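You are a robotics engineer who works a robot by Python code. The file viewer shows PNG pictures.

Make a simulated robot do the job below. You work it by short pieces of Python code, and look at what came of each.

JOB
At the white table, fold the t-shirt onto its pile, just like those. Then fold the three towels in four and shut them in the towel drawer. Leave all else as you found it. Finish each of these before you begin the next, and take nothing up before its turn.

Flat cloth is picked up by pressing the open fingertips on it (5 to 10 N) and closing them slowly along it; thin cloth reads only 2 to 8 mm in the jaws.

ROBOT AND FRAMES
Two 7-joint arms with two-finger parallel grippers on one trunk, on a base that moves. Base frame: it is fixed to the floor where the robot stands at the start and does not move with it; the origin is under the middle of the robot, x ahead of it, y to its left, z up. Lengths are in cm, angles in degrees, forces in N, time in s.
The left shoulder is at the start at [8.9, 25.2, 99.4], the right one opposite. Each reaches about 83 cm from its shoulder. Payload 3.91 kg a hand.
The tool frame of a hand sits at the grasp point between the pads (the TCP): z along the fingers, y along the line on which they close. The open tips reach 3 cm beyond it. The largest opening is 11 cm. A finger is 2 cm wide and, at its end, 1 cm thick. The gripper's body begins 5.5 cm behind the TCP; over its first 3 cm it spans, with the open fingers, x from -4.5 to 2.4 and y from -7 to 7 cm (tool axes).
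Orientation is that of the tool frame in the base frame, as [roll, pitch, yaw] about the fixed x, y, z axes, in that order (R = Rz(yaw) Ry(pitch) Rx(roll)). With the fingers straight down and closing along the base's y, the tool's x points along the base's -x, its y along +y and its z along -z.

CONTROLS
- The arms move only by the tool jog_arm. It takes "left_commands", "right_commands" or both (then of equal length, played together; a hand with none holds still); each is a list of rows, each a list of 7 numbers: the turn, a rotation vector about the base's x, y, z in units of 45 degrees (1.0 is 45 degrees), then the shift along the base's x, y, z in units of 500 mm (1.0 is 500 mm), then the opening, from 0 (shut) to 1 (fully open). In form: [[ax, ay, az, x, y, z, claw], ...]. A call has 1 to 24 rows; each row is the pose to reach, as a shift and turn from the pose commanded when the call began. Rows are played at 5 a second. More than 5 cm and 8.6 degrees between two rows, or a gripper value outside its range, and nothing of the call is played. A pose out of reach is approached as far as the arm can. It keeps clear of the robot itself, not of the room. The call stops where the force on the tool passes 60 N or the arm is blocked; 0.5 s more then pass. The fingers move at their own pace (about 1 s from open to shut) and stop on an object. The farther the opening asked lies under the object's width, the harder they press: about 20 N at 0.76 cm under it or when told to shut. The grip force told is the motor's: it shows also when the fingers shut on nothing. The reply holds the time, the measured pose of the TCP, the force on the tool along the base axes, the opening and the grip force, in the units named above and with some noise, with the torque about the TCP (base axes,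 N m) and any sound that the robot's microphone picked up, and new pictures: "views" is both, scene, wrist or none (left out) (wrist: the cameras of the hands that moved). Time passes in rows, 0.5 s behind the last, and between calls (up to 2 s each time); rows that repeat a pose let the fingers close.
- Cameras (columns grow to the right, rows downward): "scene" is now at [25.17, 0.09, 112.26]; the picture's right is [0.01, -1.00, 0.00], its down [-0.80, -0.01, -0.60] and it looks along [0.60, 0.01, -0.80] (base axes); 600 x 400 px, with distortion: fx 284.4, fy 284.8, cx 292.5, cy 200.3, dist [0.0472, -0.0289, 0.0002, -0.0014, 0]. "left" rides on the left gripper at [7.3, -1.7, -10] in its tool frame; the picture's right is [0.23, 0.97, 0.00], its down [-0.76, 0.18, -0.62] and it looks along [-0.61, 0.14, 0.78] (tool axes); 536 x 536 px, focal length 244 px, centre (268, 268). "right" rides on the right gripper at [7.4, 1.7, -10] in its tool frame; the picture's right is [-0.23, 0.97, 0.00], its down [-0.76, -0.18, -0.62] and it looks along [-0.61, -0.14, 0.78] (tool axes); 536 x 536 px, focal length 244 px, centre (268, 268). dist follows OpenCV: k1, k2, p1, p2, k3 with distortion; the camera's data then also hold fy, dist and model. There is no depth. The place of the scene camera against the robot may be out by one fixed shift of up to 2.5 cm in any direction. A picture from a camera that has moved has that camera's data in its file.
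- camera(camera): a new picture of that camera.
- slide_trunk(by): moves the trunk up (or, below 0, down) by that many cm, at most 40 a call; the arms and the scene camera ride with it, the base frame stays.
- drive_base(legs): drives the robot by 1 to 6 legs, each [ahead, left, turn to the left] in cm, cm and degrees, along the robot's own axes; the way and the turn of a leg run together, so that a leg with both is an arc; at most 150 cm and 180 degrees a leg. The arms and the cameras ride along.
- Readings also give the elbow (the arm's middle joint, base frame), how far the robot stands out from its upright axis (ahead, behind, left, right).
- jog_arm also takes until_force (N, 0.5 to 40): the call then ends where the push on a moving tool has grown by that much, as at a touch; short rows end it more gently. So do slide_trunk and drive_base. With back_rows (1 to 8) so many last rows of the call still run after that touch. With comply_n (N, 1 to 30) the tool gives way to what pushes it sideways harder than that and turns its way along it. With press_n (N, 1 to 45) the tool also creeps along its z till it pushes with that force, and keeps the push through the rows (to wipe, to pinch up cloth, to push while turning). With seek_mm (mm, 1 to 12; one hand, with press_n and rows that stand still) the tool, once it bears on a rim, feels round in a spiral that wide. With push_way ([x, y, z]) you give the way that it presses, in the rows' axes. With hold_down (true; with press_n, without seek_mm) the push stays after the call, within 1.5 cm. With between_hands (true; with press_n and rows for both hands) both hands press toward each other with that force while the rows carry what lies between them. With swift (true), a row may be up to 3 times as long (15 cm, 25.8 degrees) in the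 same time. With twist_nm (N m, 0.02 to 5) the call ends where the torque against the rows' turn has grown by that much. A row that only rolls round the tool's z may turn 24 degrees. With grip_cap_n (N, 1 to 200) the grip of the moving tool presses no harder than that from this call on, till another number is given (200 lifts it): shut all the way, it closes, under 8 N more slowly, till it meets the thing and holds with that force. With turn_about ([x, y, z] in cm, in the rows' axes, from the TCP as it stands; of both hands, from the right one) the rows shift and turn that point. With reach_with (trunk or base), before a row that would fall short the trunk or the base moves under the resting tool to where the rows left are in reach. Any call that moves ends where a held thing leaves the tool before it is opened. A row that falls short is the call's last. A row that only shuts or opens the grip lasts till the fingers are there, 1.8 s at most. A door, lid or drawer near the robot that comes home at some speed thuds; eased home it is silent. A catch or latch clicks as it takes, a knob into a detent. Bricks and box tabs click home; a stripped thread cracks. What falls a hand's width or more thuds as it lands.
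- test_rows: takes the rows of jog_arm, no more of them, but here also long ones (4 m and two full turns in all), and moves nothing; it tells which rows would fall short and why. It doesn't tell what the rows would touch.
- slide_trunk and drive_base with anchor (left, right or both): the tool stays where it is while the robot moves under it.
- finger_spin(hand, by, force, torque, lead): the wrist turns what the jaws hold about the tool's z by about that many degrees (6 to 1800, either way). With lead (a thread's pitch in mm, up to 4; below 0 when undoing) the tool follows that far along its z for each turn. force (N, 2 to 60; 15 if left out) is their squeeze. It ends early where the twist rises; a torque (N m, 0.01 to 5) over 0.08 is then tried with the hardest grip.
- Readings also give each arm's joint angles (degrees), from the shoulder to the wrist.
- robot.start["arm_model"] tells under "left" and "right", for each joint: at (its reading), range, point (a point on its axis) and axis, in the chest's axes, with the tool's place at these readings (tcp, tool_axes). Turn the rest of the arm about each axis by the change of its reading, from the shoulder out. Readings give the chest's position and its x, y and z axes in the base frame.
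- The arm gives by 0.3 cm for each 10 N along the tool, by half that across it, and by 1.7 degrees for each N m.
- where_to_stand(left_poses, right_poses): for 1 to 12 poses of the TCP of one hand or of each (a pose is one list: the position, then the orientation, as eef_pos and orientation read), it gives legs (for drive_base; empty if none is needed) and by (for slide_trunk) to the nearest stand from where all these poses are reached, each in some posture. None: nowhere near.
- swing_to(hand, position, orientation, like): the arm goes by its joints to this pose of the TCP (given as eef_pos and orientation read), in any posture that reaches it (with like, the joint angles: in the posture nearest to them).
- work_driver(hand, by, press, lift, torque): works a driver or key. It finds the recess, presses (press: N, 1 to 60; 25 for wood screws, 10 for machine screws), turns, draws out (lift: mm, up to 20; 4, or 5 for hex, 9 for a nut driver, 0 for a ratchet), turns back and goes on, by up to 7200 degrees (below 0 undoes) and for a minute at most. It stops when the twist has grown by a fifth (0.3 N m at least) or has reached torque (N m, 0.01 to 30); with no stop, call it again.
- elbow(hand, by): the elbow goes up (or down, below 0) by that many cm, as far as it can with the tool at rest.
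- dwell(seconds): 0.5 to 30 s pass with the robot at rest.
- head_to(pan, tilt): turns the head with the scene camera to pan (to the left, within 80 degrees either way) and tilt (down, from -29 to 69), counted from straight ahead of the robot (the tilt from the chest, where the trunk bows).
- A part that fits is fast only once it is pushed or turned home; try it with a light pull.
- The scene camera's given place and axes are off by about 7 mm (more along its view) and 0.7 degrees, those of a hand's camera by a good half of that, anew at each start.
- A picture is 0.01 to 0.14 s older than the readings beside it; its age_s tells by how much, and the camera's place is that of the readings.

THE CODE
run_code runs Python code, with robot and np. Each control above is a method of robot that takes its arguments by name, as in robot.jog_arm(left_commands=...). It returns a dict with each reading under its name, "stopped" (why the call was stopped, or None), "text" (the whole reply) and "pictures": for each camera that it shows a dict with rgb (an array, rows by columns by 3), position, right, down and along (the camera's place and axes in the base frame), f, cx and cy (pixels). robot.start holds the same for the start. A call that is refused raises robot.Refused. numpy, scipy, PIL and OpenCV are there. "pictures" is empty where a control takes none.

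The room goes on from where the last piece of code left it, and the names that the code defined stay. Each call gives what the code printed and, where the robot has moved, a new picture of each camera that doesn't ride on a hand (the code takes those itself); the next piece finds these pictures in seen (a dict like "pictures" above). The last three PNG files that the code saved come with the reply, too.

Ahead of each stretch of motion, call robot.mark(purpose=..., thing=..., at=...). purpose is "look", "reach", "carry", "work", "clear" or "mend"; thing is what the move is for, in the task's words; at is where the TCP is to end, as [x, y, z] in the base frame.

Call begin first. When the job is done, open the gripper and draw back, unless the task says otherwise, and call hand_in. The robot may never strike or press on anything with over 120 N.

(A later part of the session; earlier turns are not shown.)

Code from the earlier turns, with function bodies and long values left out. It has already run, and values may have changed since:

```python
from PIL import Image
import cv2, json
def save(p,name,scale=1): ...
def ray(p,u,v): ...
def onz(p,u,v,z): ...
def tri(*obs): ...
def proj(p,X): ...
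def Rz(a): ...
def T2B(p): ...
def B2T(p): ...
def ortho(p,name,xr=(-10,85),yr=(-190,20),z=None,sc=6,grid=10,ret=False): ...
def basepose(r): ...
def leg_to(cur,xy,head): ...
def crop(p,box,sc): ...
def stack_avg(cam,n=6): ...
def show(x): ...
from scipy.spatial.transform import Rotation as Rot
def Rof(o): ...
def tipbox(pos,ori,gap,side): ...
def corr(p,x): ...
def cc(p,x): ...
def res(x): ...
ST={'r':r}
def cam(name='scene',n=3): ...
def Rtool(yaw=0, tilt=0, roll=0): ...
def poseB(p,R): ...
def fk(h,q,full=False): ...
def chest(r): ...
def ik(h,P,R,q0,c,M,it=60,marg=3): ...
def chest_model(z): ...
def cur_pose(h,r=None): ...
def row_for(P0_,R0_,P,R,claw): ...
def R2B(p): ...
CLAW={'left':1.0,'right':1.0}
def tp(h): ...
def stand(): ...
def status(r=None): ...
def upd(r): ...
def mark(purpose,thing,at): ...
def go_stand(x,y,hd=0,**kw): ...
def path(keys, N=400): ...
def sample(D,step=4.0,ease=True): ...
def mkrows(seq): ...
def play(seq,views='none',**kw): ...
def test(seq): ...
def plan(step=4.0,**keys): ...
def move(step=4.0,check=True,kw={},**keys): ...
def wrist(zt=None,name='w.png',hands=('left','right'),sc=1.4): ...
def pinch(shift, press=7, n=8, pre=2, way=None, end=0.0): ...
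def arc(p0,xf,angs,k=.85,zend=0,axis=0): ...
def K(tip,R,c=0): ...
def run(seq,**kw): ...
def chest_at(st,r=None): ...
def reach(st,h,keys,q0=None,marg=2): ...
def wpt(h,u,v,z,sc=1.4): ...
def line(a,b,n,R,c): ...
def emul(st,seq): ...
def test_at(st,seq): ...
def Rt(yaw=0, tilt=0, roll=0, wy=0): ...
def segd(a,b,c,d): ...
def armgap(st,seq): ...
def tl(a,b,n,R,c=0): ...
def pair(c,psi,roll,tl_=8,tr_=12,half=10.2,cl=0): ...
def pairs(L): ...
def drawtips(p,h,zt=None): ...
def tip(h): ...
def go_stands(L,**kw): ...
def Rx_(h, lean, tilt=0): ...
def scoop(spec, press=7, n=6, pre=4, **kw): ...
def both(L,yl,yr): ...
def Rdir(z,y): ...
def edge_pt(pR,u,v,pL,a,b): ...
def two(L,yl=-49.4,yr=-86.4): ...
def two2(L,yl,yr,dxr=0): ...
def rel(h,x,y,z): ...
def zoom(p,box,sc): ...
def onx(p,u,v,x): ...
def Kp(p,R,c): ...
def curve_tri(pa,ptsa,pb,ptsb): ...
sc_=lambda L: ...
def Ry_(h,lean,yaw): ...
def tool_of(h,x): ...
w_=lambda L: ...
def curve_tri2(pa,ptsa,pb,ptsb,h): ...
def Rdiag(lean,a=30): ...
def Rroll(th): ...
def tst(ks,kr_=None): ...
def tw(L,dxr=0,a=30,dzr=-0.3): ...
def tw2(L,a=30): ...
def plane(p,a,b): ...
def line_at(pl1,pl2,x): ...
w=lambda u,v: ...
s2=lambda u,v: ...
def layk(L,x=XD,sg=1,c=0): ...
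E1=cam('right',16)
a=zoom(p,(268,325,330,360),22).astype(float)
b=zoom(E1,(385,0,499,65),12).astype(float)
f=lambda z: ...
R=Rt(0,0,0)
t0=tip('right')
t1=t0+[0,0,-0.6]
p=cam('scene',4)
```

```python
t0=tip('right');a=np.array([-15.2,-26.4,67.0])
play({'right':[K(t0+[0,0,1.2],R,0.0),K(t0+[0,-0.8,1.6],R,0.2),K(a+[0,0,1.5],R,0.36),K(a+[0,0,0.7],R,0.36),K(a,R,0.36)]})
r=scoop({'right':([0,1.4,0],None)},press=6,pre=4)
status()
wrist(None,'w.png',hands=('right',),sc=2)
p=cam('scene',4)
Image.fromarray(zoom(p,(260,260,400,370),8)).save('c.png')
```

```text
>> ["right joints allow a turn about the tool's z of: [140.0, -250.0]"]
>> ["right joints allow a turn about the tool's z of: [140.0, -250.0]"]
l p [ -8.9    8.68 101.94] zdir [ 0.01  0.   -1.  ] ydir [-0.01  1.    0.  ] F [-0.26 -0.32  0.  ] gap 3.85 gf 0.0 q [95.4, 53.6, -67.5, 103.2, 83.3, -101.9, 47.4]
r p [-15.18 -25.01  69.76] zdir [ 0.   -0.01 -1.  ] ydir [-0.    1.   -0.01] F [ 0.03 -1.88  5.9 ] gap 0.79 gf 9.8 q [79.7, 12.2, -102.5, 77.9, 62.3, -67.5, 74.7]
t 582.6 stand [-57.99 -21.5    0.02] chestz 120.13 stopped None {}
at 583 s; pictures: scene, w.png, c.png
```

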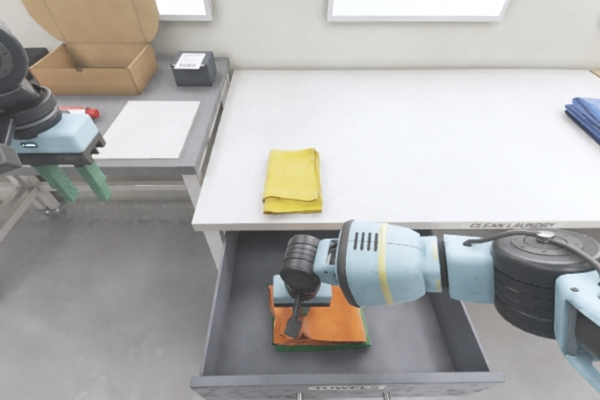

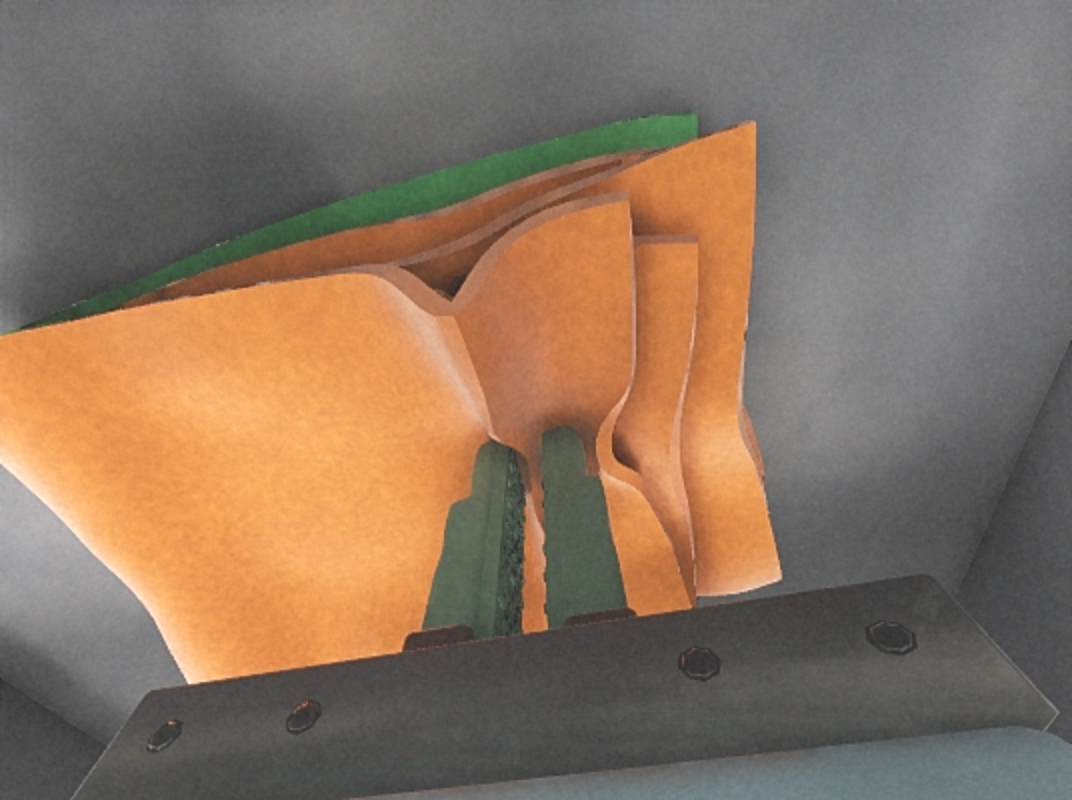

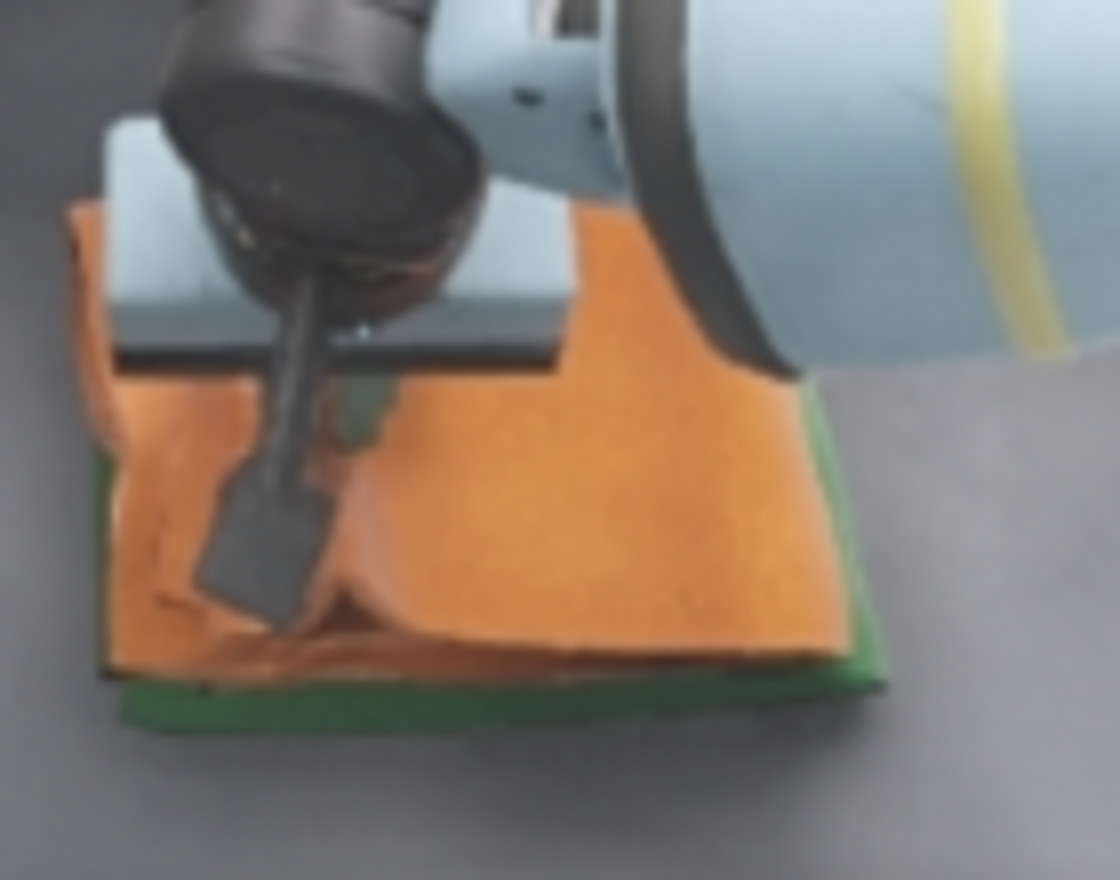

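```python
print(status())
p=cam('scene',1) if False else None
```

```text
l p [ -8.9    8.68 101.94] zdir [ 0.01  0.   -1.  ] ydir [-0.01  1.    0.  ] F [-0.26 -0.32  0.  ] gap 3.85 gf 0.0 q [95.4, 53.6, -67.5, 103.2, 83.3, -101.9, 47.4]
r p [-15.18 -25.01  69.76] zdir [ 0.   -0.01 -1.  ] ydir [-0.    1.   -0.01] F [ 0.03 -1.88  5.9 ] gap 0.79 gf 9.8 q [79.7, 12.2, -102.5, 77.9, 62.3, -67.5, 74.7]
t 582.6 stand [-57.99 -21.5    0.02] chestz 120.13 stopped None {}
None
at 583 s; pictures: none, as the robot has not moved
```

```python
p=cam('scene',3)
save(p,'s.png',2)
ortho(p,'o.png',xr=(-35,30),yr=(-62,0),z=67.3,sc=12,grid=5)
wrist(67.3,'w.png',('right',),sc=1.8)
```

```text
at 583 s; pictures: s.png, o.png, w.png
```

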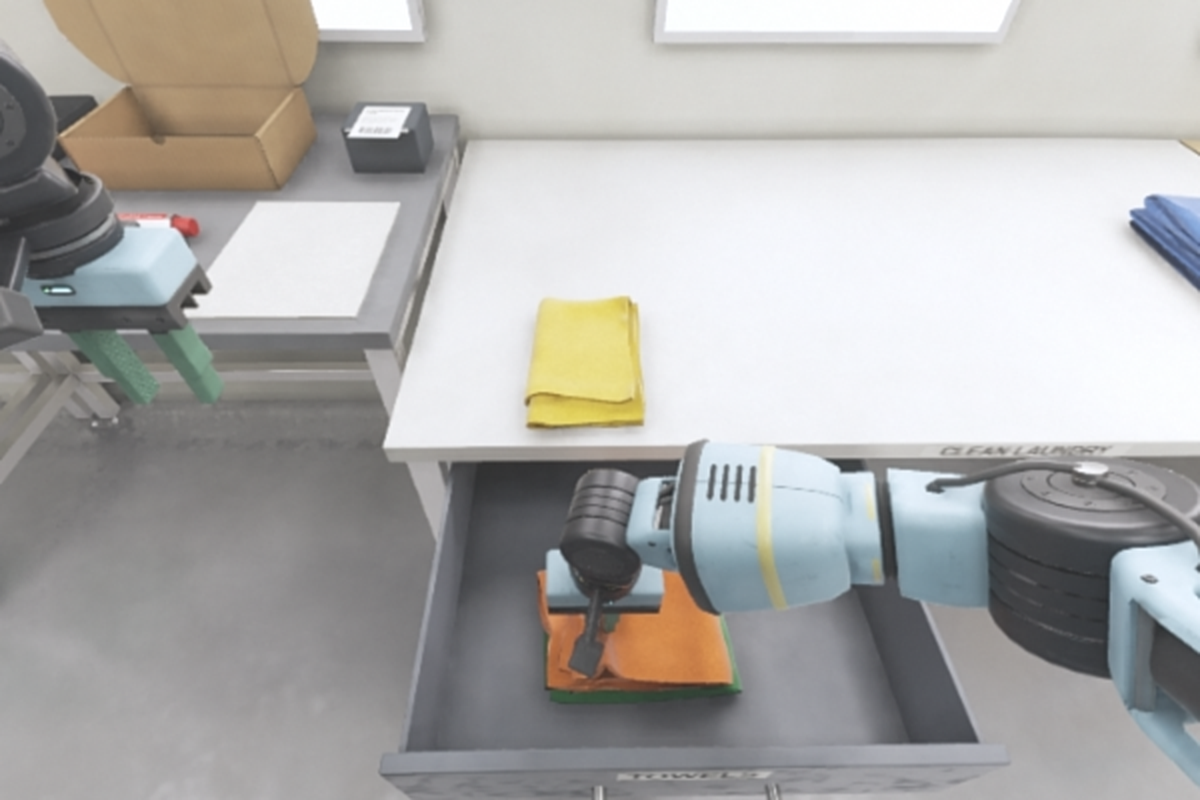

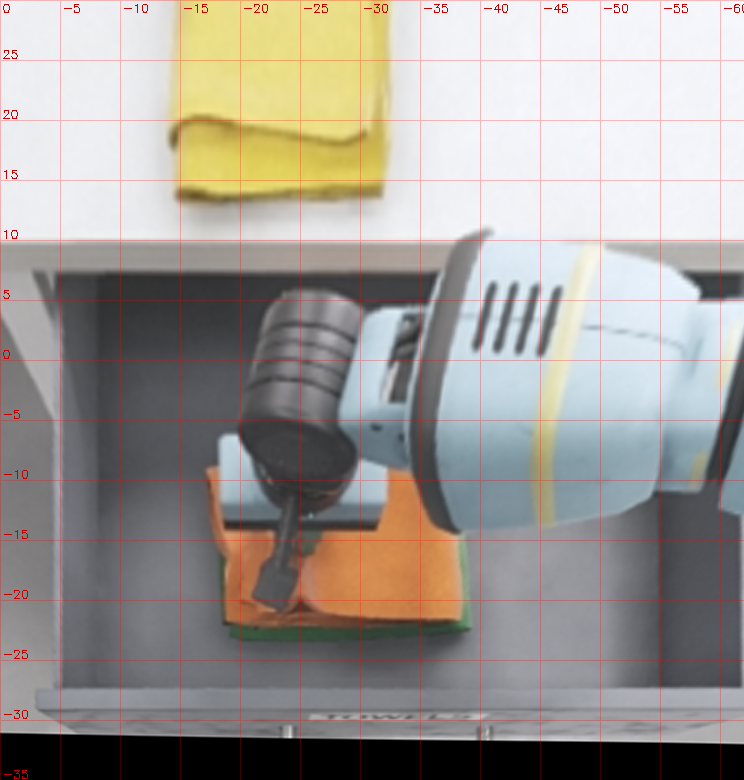

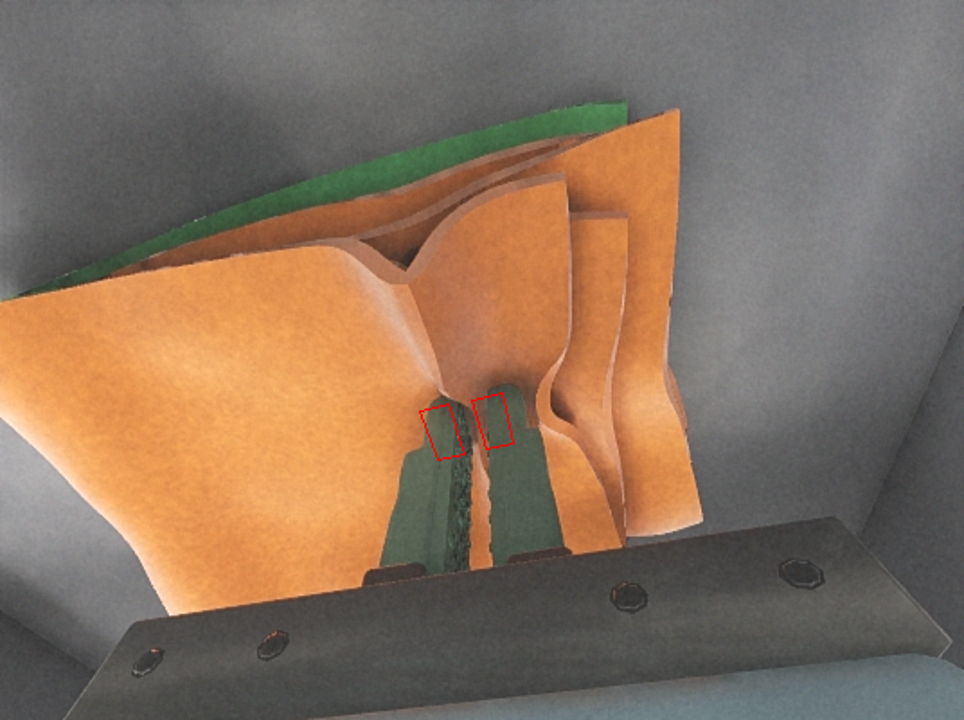

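```python
t0=tip('right');R0=Rt(0,0,0);print(t0,CLAW)
mark('mend','orange towel: even out the top layer',t0+np.array([0,1.5,3]))
c0=0.07
seq={'right':[K(t0+np.array([0,1.5*f,0.12]),R0,c0+(0.345-c0)*f) for f in (0.0,0.2,0.4,0.6,0.8,1.0,1.0)]}
r=run(seq);status()
wrist(67.3,'w.png',('right',),sc=1.8)
```

```text
[-15.18 -25.03  66.76] {'left': 0.35, 'right': 0}
7 rows; every row is in reach
>> ["right joints allow a turn about the tool's z of: [140.0, -250.0]"]
l p [ -8.89   8.69 101.95] zdir [ 0.01  0.   -1.  ] ydir [-0.01  1.    0.  ] F [-0.16 -0.36  0.4 ] gap 3.85 gf 0.0 q [95.4, 53.6, -67.5, 103.2, 83.3, -101.9, 47.4]
r p [-15.13 -23.5   69.83] zdir [-0.  0. -1.] ydir [-0.  1.  0.] F [-0.15 -1.8   4.8 ] gap 3.71 gf 0.0 q [79.3, 10.1, -101.9, 76.1, 62.5, -67.7, 74.6]
t 584.1 stand [-57.99 -21.5    0.02] chestz 120.13 stopped None {}
at 584 s; pictures: scene, w.png
```

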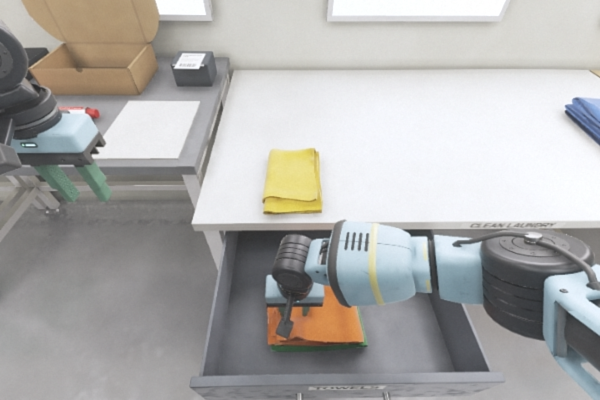

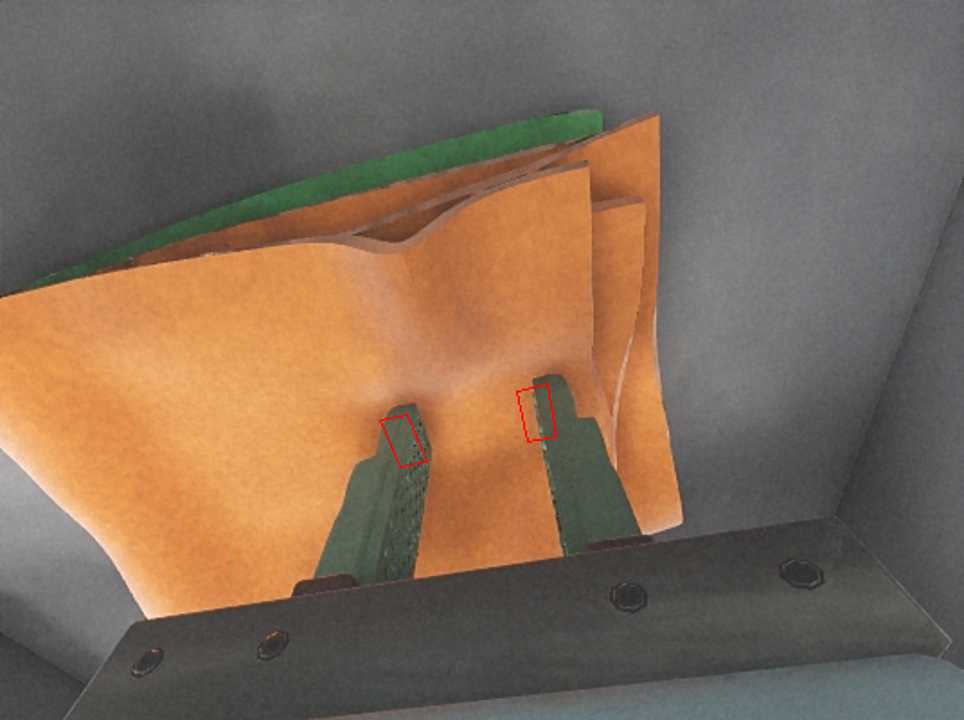

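```python
t0=tip('right');R0=Rt(0,0,0)
mark('clear','orange towel',[-12,-48,93])
r=move(right=[K(t0+np.array([0,0,2.5]),R0,0.345),K([-15,-26,78],R0,0.345)])
wrist(67.3,'w.png',('right',),sc=1.8)
r=move(right=[K([-14,-33,88],R0,0.345),K([-12,-48,93],R0,0.345)])
status()
p=cam('scene',4)
save(p,'s.png',2)
ortho(p,'o.png',xr=(-32,0),yr=(-58,-5),z=67.3,sc=18,grid=5)
```

```text
4 rows; every row is in reach
>> ["right joints allow a turn about the tool's z of: [140.0, -250.0]"]
9 rows; every row is in reach
>> ["right joints allow a turn about the tool's z of: [110.0, -220.0]"]
l p [ -8.88   8.71 101.93] zdir [ 0.01  0.   -1.  ] ydir [-0.01  1.    0.  ] F [-0.03 -0.31  0.1 ] gap 3.85 gf 0.0 q [95.2, 53.6, -67.6, 103.1, 83.3, -101.8, 47.4]
r p [-11.98 -48.01  95.97] zdir [-0.  0. -1.] ydir [0. 1. 0.] F [-0.41  0.07  0.2 ] gap 3.82 gf 0.0 q [101.9, 53.9, -87.3, 110.2, 84.3, -87.9, 56.3]
t 587.7 stand [-57.99 -21.5    0.02] chestz 120.19 stopped None {}
at 588 s; pictures: scene, w.png, s.png, o.png
```

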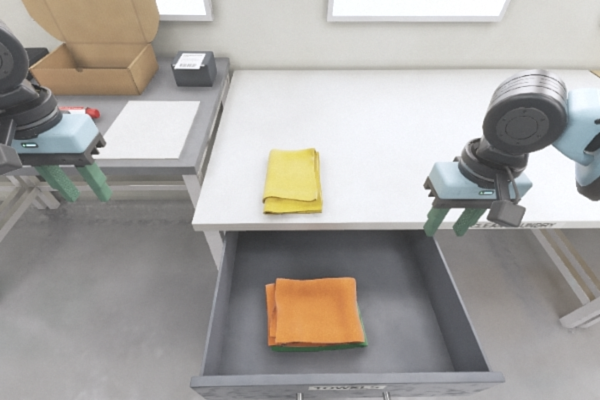

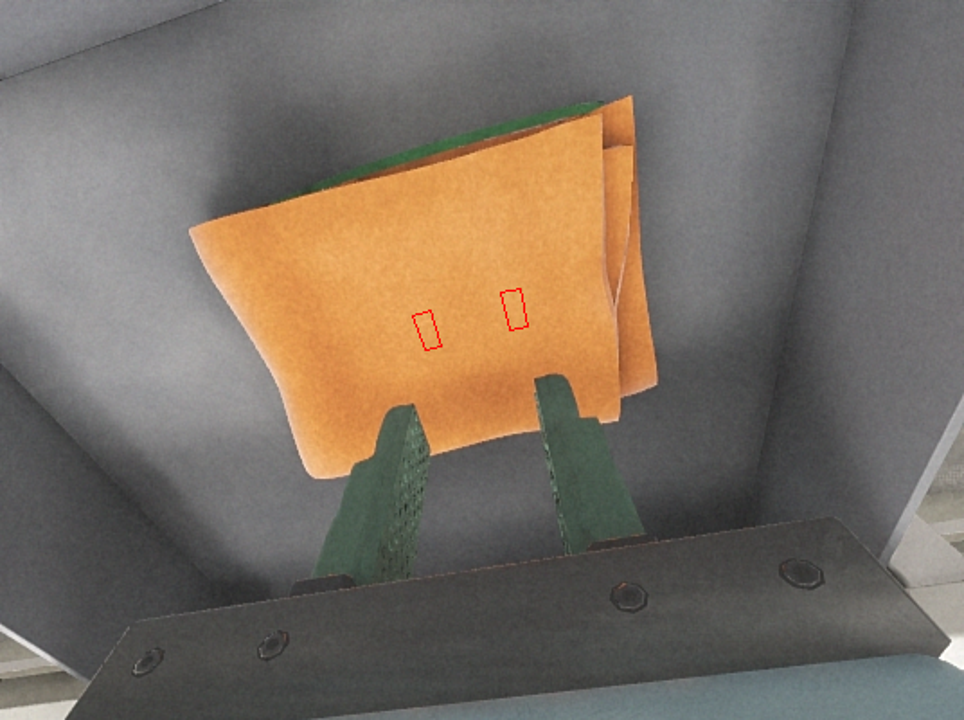

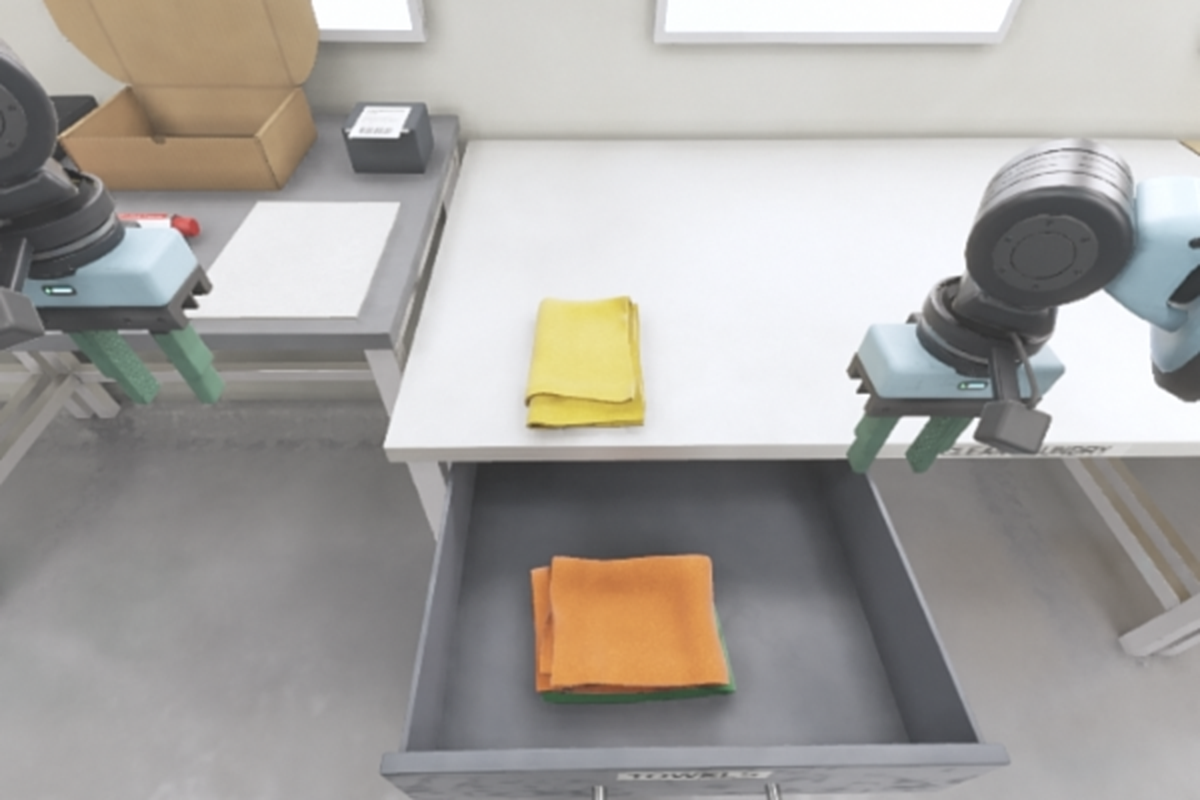

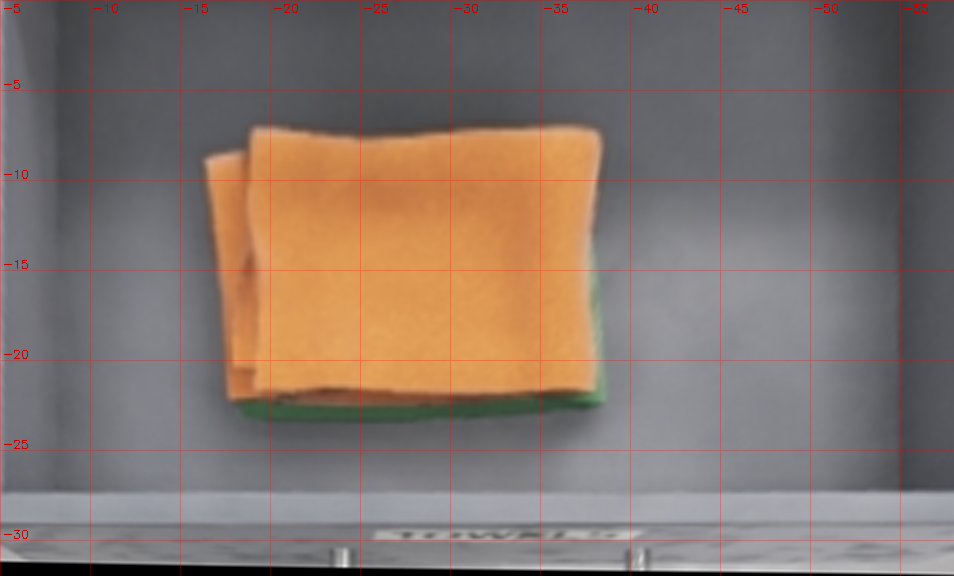

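```python
p=cam('scene',8)
ortho(p,'o.png',xr=(-3,30),yr=(-42,-5),z=82,sc=24,grid=5)
ims=[]
for h in ('left','right'):
    q=cam(h,3);ST[h]=q;ims.append(q['rgb'])
Image.fromarray(np.hstack(ims)).resize((1600,800),Image.BICUBIC).save('w.png')
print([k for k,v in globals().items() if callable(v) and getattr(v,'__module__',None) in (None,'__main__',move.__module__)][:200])
```

```text
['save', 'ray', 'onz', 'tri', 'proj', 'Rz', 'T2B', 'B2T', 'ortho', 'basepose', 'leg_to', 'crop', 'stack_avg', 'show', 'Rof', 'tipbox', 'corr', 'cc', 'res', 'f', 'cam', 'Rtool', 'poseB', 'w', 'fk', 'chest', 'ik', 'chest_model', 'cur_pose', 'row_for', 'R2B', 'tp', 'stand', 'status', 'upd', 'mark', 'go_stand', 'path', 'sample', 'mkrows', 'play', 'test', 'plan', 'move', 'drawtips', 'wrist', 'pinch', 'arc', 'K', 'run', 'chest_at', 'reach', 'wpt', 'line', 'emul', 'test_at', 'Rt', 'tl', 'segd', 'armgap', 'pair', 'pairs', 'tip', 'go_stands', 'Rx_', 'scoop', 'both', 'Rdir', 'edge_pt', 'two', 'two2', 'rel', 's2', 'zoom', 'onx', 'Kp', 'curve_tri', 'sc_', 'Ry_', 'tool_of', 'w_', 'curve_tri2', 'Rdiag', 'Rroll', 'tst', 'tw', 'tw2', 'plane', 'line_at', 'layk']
at 588 s; pictures: o.png, w.png
```

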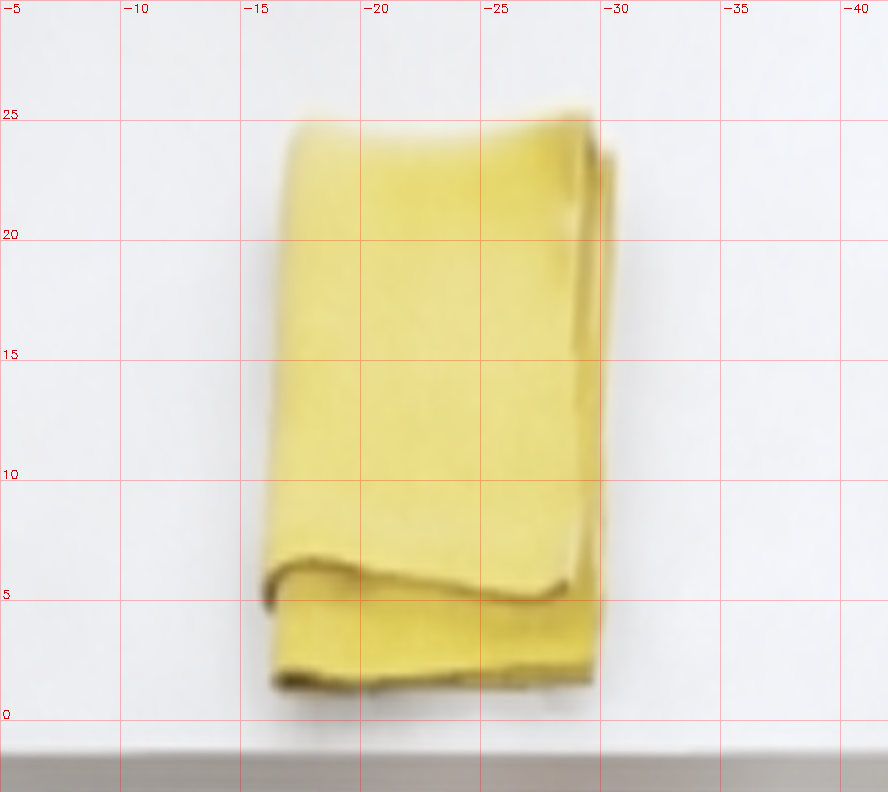

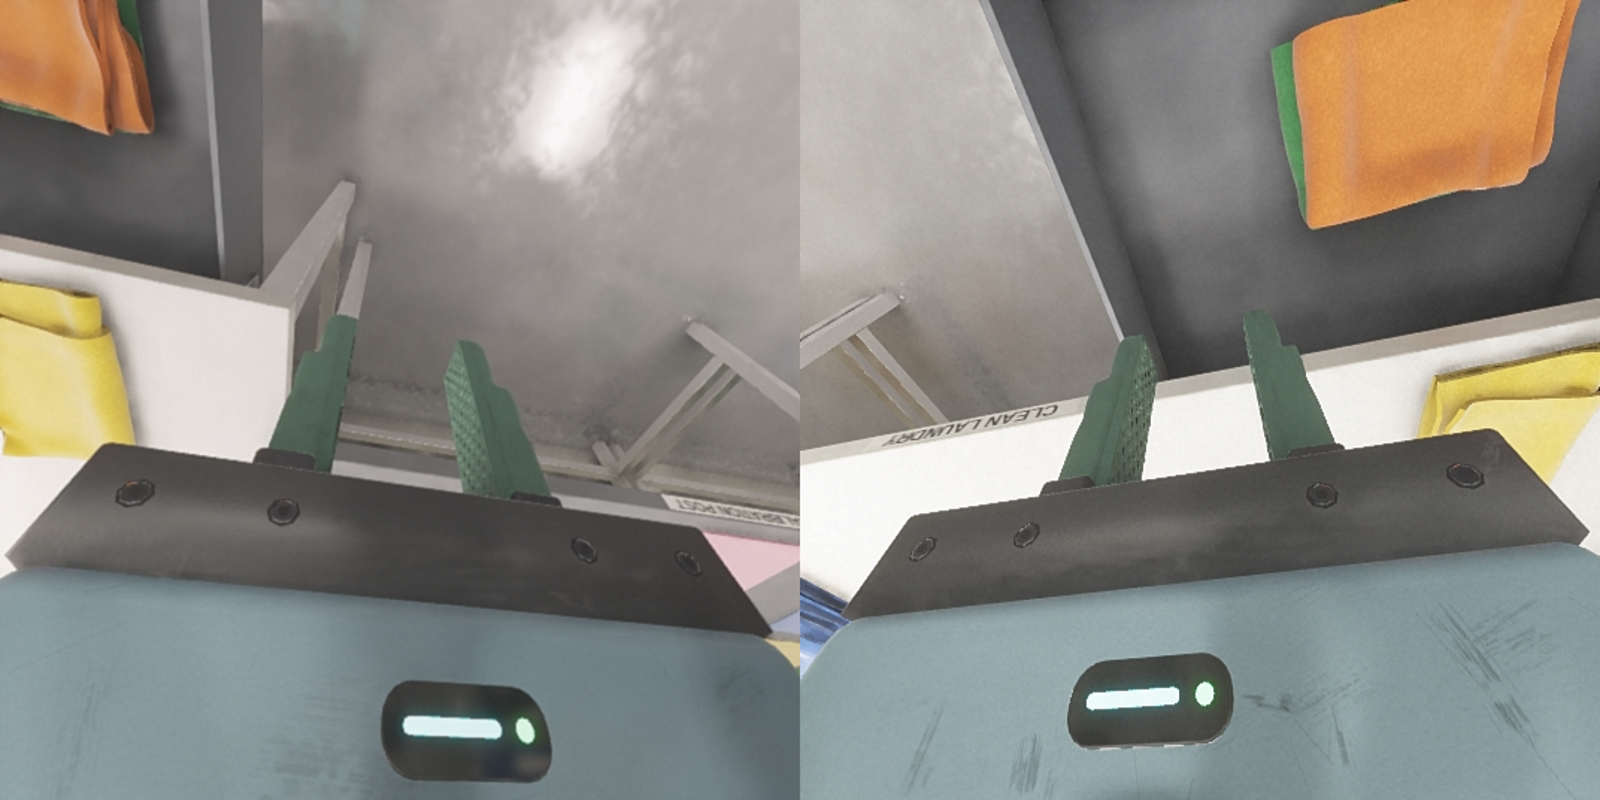

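```python
ps=cam('scene',8);pl=ST['left'];pr=ST['right']
C0=np.array([5.3,-27.8,82.3])
ims=[]
for q in (ps,pl,pr):
    u,v=proj(q,T2B(C0)).ravel();print(u,v)
    u0,v0=int(max(0,min(q['rgb'].shape[1]-70,u-35))),int(v-35)
    z=zoom(q,(u0,v0,u0+70,v0+70),7).copy();cv2.circle(z,(int((u-u0+.5)*7),int((v-v0+.5)*7)),4,(255,0,0),1);ims.append(z);print(u0,v0)
Image.fromarray(np.hstack(ims)).save('w.png')
RG=Rz(np.radians(45))@Rx_('left',40);print(RG)
def RdL(lean,a=30): return Rot.from_euler('y',-lean,degrees=True).as_matrix()@Rot.from_euler('x',-a,degrees=True).as_matrix()@Rx_('left',0)
for st in [(-58,-35,0),(-58,-42,0)]:
    seq=plan(12,left=[K(C0-7*RG[:,2]+[0,0,3],RG,0.3),K(C0+1.5*RG[:,2]+[0,0,0],RG,0.3),K([3,-27,100],Rz(np.radians(30))@Rx_('left',30),0),K([-2,-27,120],Rx_('left',20),0),K([-6,-27,137],Rx_('left',20),0)])
    ks=[K(C0-7*RG[:,2]+[0,0,3],RG,0.3),K(C0+1.5*RG[:,2]+[0,0,0],RG,0.3),K([3,-27,100],Rz(np.radians(30))@Rx_('left',30),0),K([-2,-27,120],Rx_('left',20),0),K([-6,-27,137],Rx_('left',20),0)]
    test_at(st,{'left':ks})
    print(reach(st,'left',ks))
```

```text
312.0844440391146 199.16915200777584
277 164
-35.1182553466366 205.86926951296934
0 170
446.75629054076916 272.49132020330273
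411 237
[[-0.71  0.54  0.45]
 [ 0.71  0.54  0.45]
 [ 0.    0.64 -0.77]]
(-58, -35, 0) every row is in reach
[(array([100.,  -1., -97.,  69.,  47., -98.,  26.]), 0.0), (array([  92.,   -2., -101.,   52.,   42.,  -83.,   22.]), 0.0), (array([109.,  14., -89.,  83.,  59., -95.,   8.]), 0.0), (array([ 125.,   20.,  -74.,   84.,   84., -104.,  -26.]), 0.0), (array([ 146.,   12.,  -75.,   63.,   97., -113.,  -35.]), 0.0)]
(-58, -42, 0) every row is in reach
[(array([ 99.,  11., -95.,  81.,  44., -99.,  26.]), 0.0), (array([ 92.,  10., -99.,  64.,  39., -84.,  22.]), 0.0), (array([108.,  25., -88.,  91.,  58., -94.,   5.]), 0.0), (array([ 125.,   30.,  -74.,   90.,   86., -103.,  -31.]), 0.0), (array([ 147.,   22.,  -77.,   70.,   99., -113.,  -39.]), 0.0)]
at 588 s; pictures: scene, w.png
```

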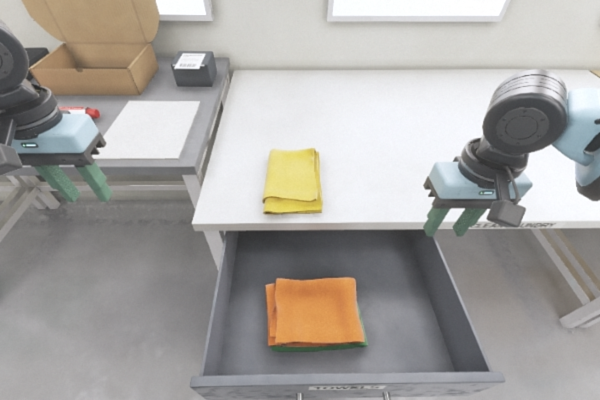

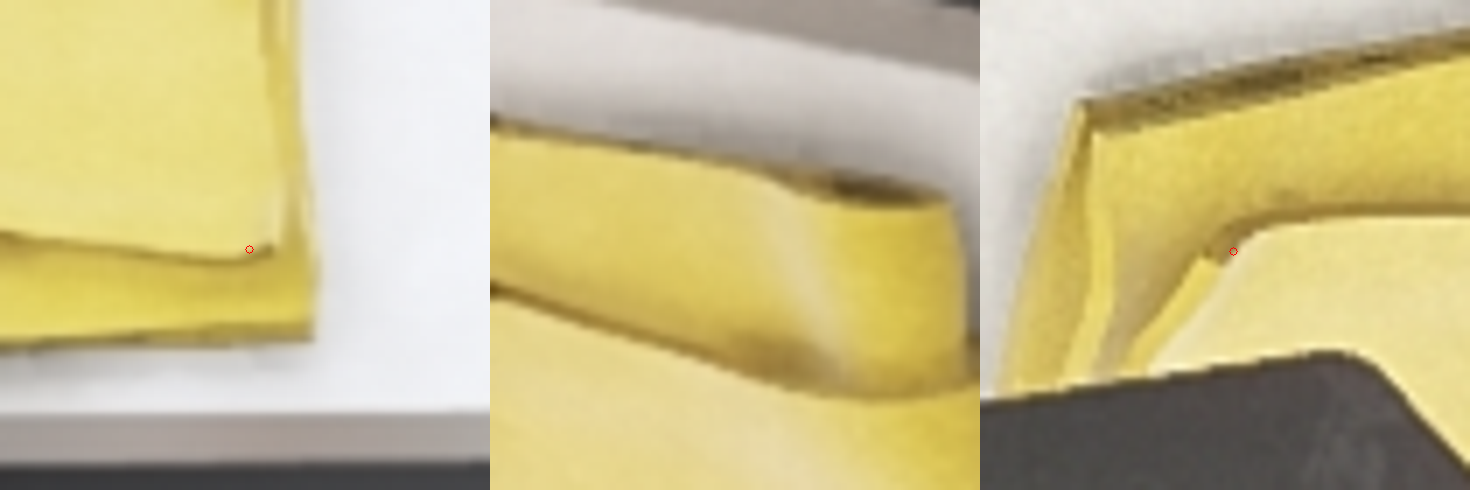

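```python
X,e=tri((ps,315.5,198.6),(pr,443.2,273.3));C1=B2T(X);print(C1,e)
mark('reach','yellow towel: top corner',C1)
go_stand(-58,-37,0)
pre=C1-7*RG[:,2]+np.array([0,0,1.0])
r=move(left=[K([-4,-22,93],Rz(np.radians(45))@Rx_('left',18),0.3),K(pre,RG,0.3)])
status()
pl=cam('left',3);ps=cam('scene',4)
u,v=proj(pl,T2B(C1)).ravel();print(u,v)
im=drawtips(pl,'left').copy();cv2.circle(im,(int(u),int(v)),3,(255,0,0),1)
Image.fromarray(im[100:400,130:430]).resize((1200,1200),Image.BICUBIC).save('w.png')
```

```text
[  4.94 -28.55  82.79] [0.07173456602750616, 0.07173456602750274]
11 rows; every row is in reach
>> ["left joints allow a turn about the tool's z of: [210.0, -180.0]"]
l p [  0.38 -33.19  91.49] zdir [ 0.45  0.46 -0.76] ydir [0.54 0.54 0.65] F [-0.33 -0.73 -0.5 ] gap 3.28 gf 0.0 q [96.9, 1.0, -94.8, 70.7, 43.0, -99.4, 26.2]
r p [-12.   -63.34  96.  ] zdir [-0.  0. -1.] ydir [0. 1. 0.] F [-0.26 -0.1   0.2 ] gap 3.82 gf 0.0 q [102.0, 53.8, -87.2, 110.3, 84.3, -88.0, 56.4]
t 592.5 stand [-57.95 -37.09  -0.18] chestz 120.12 stopped None {}
263.27016822336145 188.0602612447817
at 593 s; pictures: scene, w.png
```

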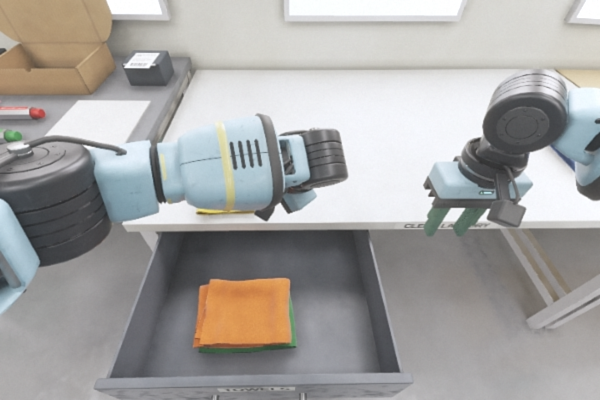

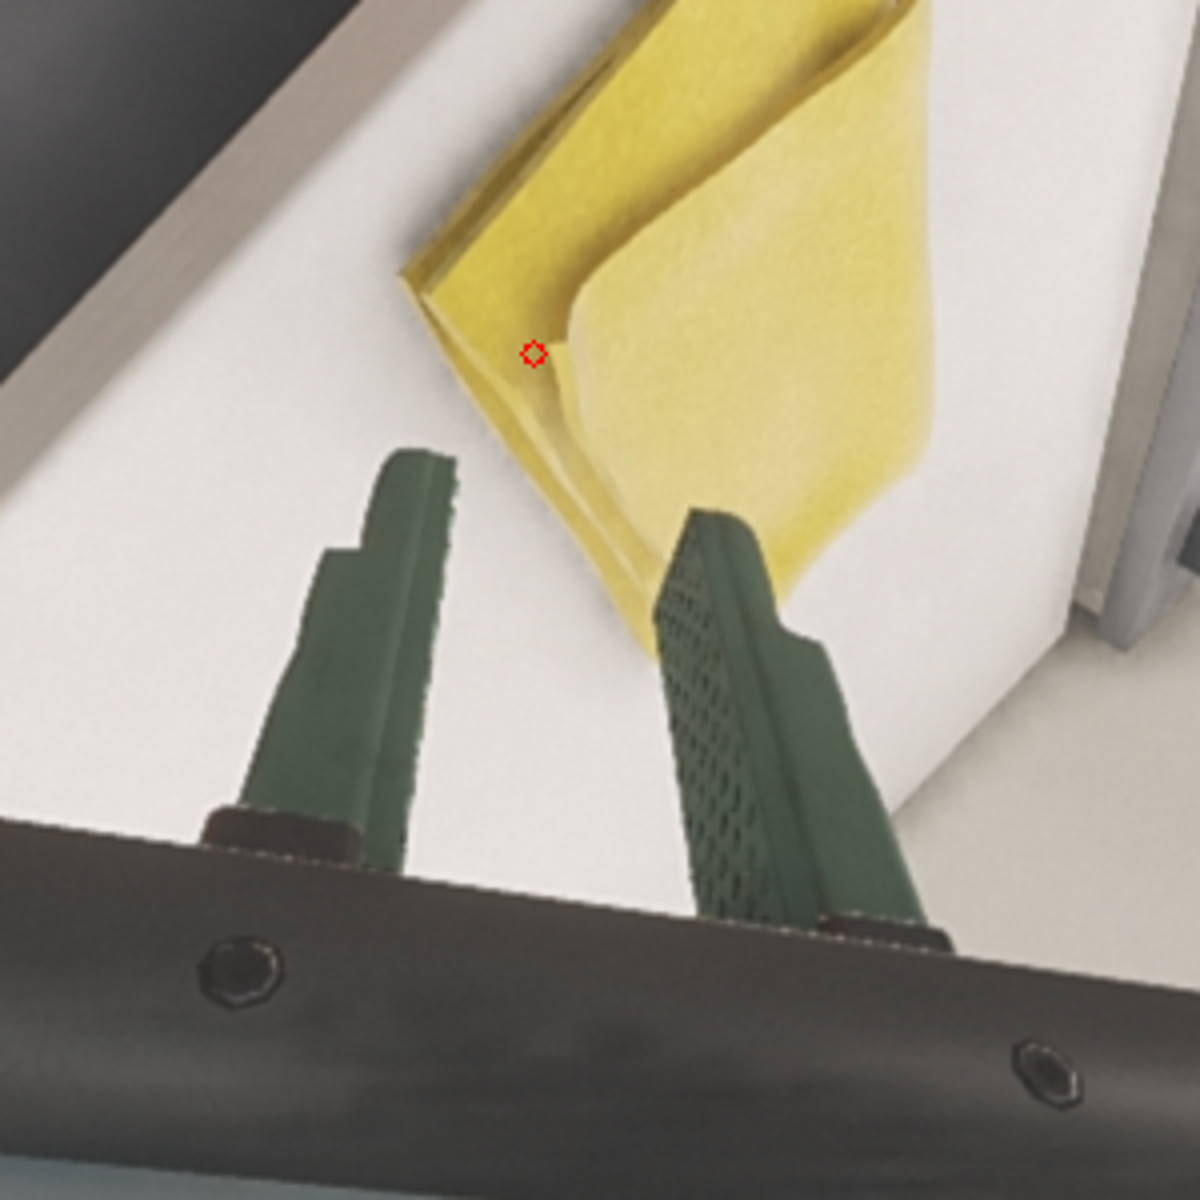

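```python
pl1=pl
X,e=tri((pl1,130+550/4-.5,100+343/4-.5),(pr,443.2,273.3));print(B2T(X),e)
r=move(left=[K(C1+np.array([-1.6,-1.5,2.6]),RG,0.3)])
status()
pl2=cam('left',4)
u,v=proj(pl2,T2B(C1)).ravel();print(u,v)
im=drawtips(pl2,'left').copy();cv2.circle(im,(int(u),int(v)),2,(255,0,0),1)
Image.fromarray(im[110:310,170:370]).resize((1200,1200),Image.BICUBIC).save('w.png')
```

```text
[  5.97 -27.8   81.78] [0.0731969526389867, 0.07319695263898372]
2 rows; every row is in reach
>> ["left joints allow a turn about the tool's z of: [210.0, -180.0]"]
l p [  2.03 -31.38  87.68] zdir [ 0.46  0.45 -0.77] ydir [0.54 0.54 0.64] F [-0.51 -0.65 -0.1 ] gap 3.28 gf 0.1 q [94.5, 1.7, -97.4, 65.8, 41.8, -92.6, 25.0]
r p [-12.   -63.36  96.01] zdir [-0.  0. -1.] ydir [0. 1. 0.] F [-0.49 -0.11  0.3 ] gap 3.82 gf 0.1 q [102.0, 53.8, -87.2, 110.2, 84.3, -88.0, 56.4]
t 593.5 stand [-57.95 -37.1   -0.18] chestz 120.15 stopped None {}
270.9348424460512 213.71583935456417
at 593 s; pictures: scene, w.png
```

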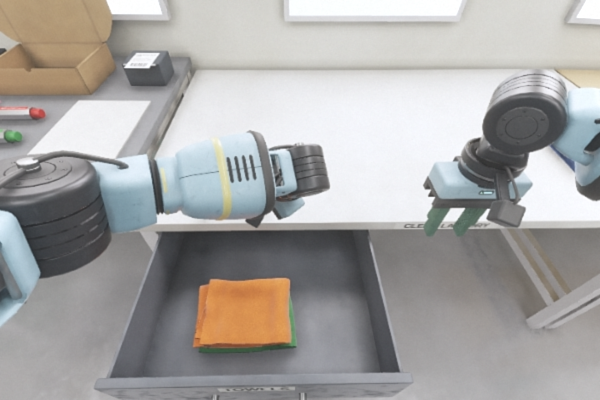

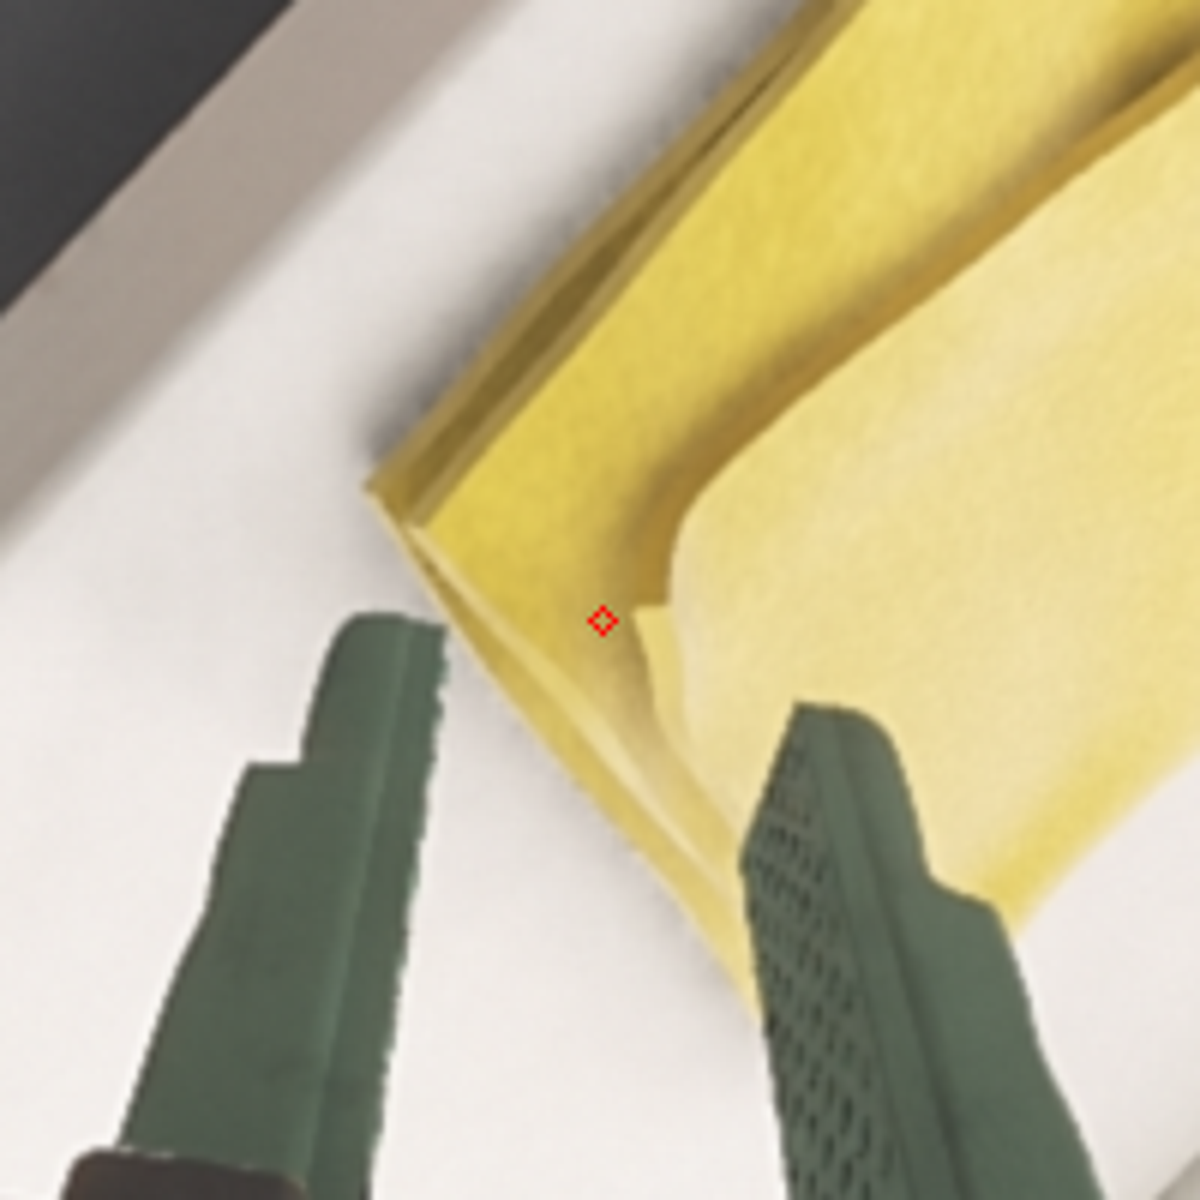

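```python
a1=lambda u,v:(130+u/4-.5,100+v/4-.5);a2=lambda u,v:(170+u/6-.5,110+v/6-.5);ar=lambda u,v:(411+(u-980)/7-.5,237+v/7-.5);as_=lambda u,v:(277+u/7-.5,164+v/7-.5)
for nm,p1,p2,p3,p4 in [('tip',(550,343),(634,607),(1203,257),(274,250)),('L2',(424,293),(415,523),(1090,135),(312,322)),('L3',(398,273),(365,487),(1080,102),(314,333))]:
    for obs in ([(pl1,*a1(*p1)),(pl2,*a2(*p2))],[(pl1,*a1(*p1)),(pl2,*a2(*p2)),(pr,*ar(*p3))],[(pl2,*a2(*p2)),(ps,*as_(*p4))] if False else None):
        if obs is None: continue
        X,e=tri(*obs);print(nm,np.round(B2T(X),2),np.round(e,2))
print('edge top surface')
curve_tri2(pl2,[a2(668,603),a2(672,545),a2(697,495),a2(800,405),a2(950,290)],pr,[ar(1220,268),ar(1235,248),ar(1255,228),ar(1300,218),ar(1400,215),ar(1468,215)],'left')
print(tip('left'))
```

```text
tip [  4.85 -28.2   82.95] [0.01 0.01]
tip [  5.86 -27.93  81.96] [0.08 0.14 0.17]
L2 [  3.   -29.37  81.3 ] [0.03 0.03]
L2 [  4.37 -29.06  79.63] [0.07 0.16 0.14]
L3 [  2.65 -29.45  80.73] [0.01 0.01]
L3 [  3.74 -29.2   79.31] [0.06 0.12 0.11]
edge top surface
[  0.9  -28.94  86.33] 0.0 [ 2.53 -0.16  1.61]
[  2.57 -28.03  84.58] 0.0 [2.01 0.12 4.14]
[  3.78 -27.05  83.37] 0.0 [1.86 0.54 6.05]
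[  4.54 -25.24  82.93] 0.0 [2.61 1.66 7.55]
[  8.54 -20.9   79.76] 0.47 [ 2.89  4.16 13.76]
[  3.4  -30.03  85.38]
at 593 s; pictures: none, as the robot has not moved
```

```python
T1=np.array([5.25,-27.95,83.25])
t0=tip('left')
r=run({'left':[K(t0+(T1+[0,0,0.8]-t0)*f,RG,0.3) for f in (0.55,1.0)]+[K(T1+[0,0,0.3],RG,0.3),K(T1,RG,0.3)]})
status()
pl3=cam('left',4)
im=drawtips(pl3,'left').copy()
Image.fromarray(im[130:330,170:370]).resize((1200,1200),Image.BICUBIC).save('w.png')
```

```text
4 rows; every row is in reach
>> ["left joints allow a turn about the tool's z of: [200.0, -190.0]"]
l p [  3.82 -29.35  85.53] zdir [ 0.46  0.45 -0.77] ydir [0.54 0.54 0.64] F [-0.5  -0.87 -0.6 ] gap 3.28 gf 0.0 q [92.8, 2.2, -98.0, 60.8, 40.4, -87.9, 22.5]
r p [-11.99 -63.36  95.99] zdir [-0.  0. -1.] ydir [0. 1. 0.] F [-0.4  -0.15  0.4 ] gap 3.82 gf 0.1 q [102.0, 53.8, -87.2, 110.2, 84.3, -88.0, 56.4]
t 594.8 stand [-57.95 -37.1   -0.18] chestz 120.15 stopped None {}
at 595 s; pictures: scene, w.png
```

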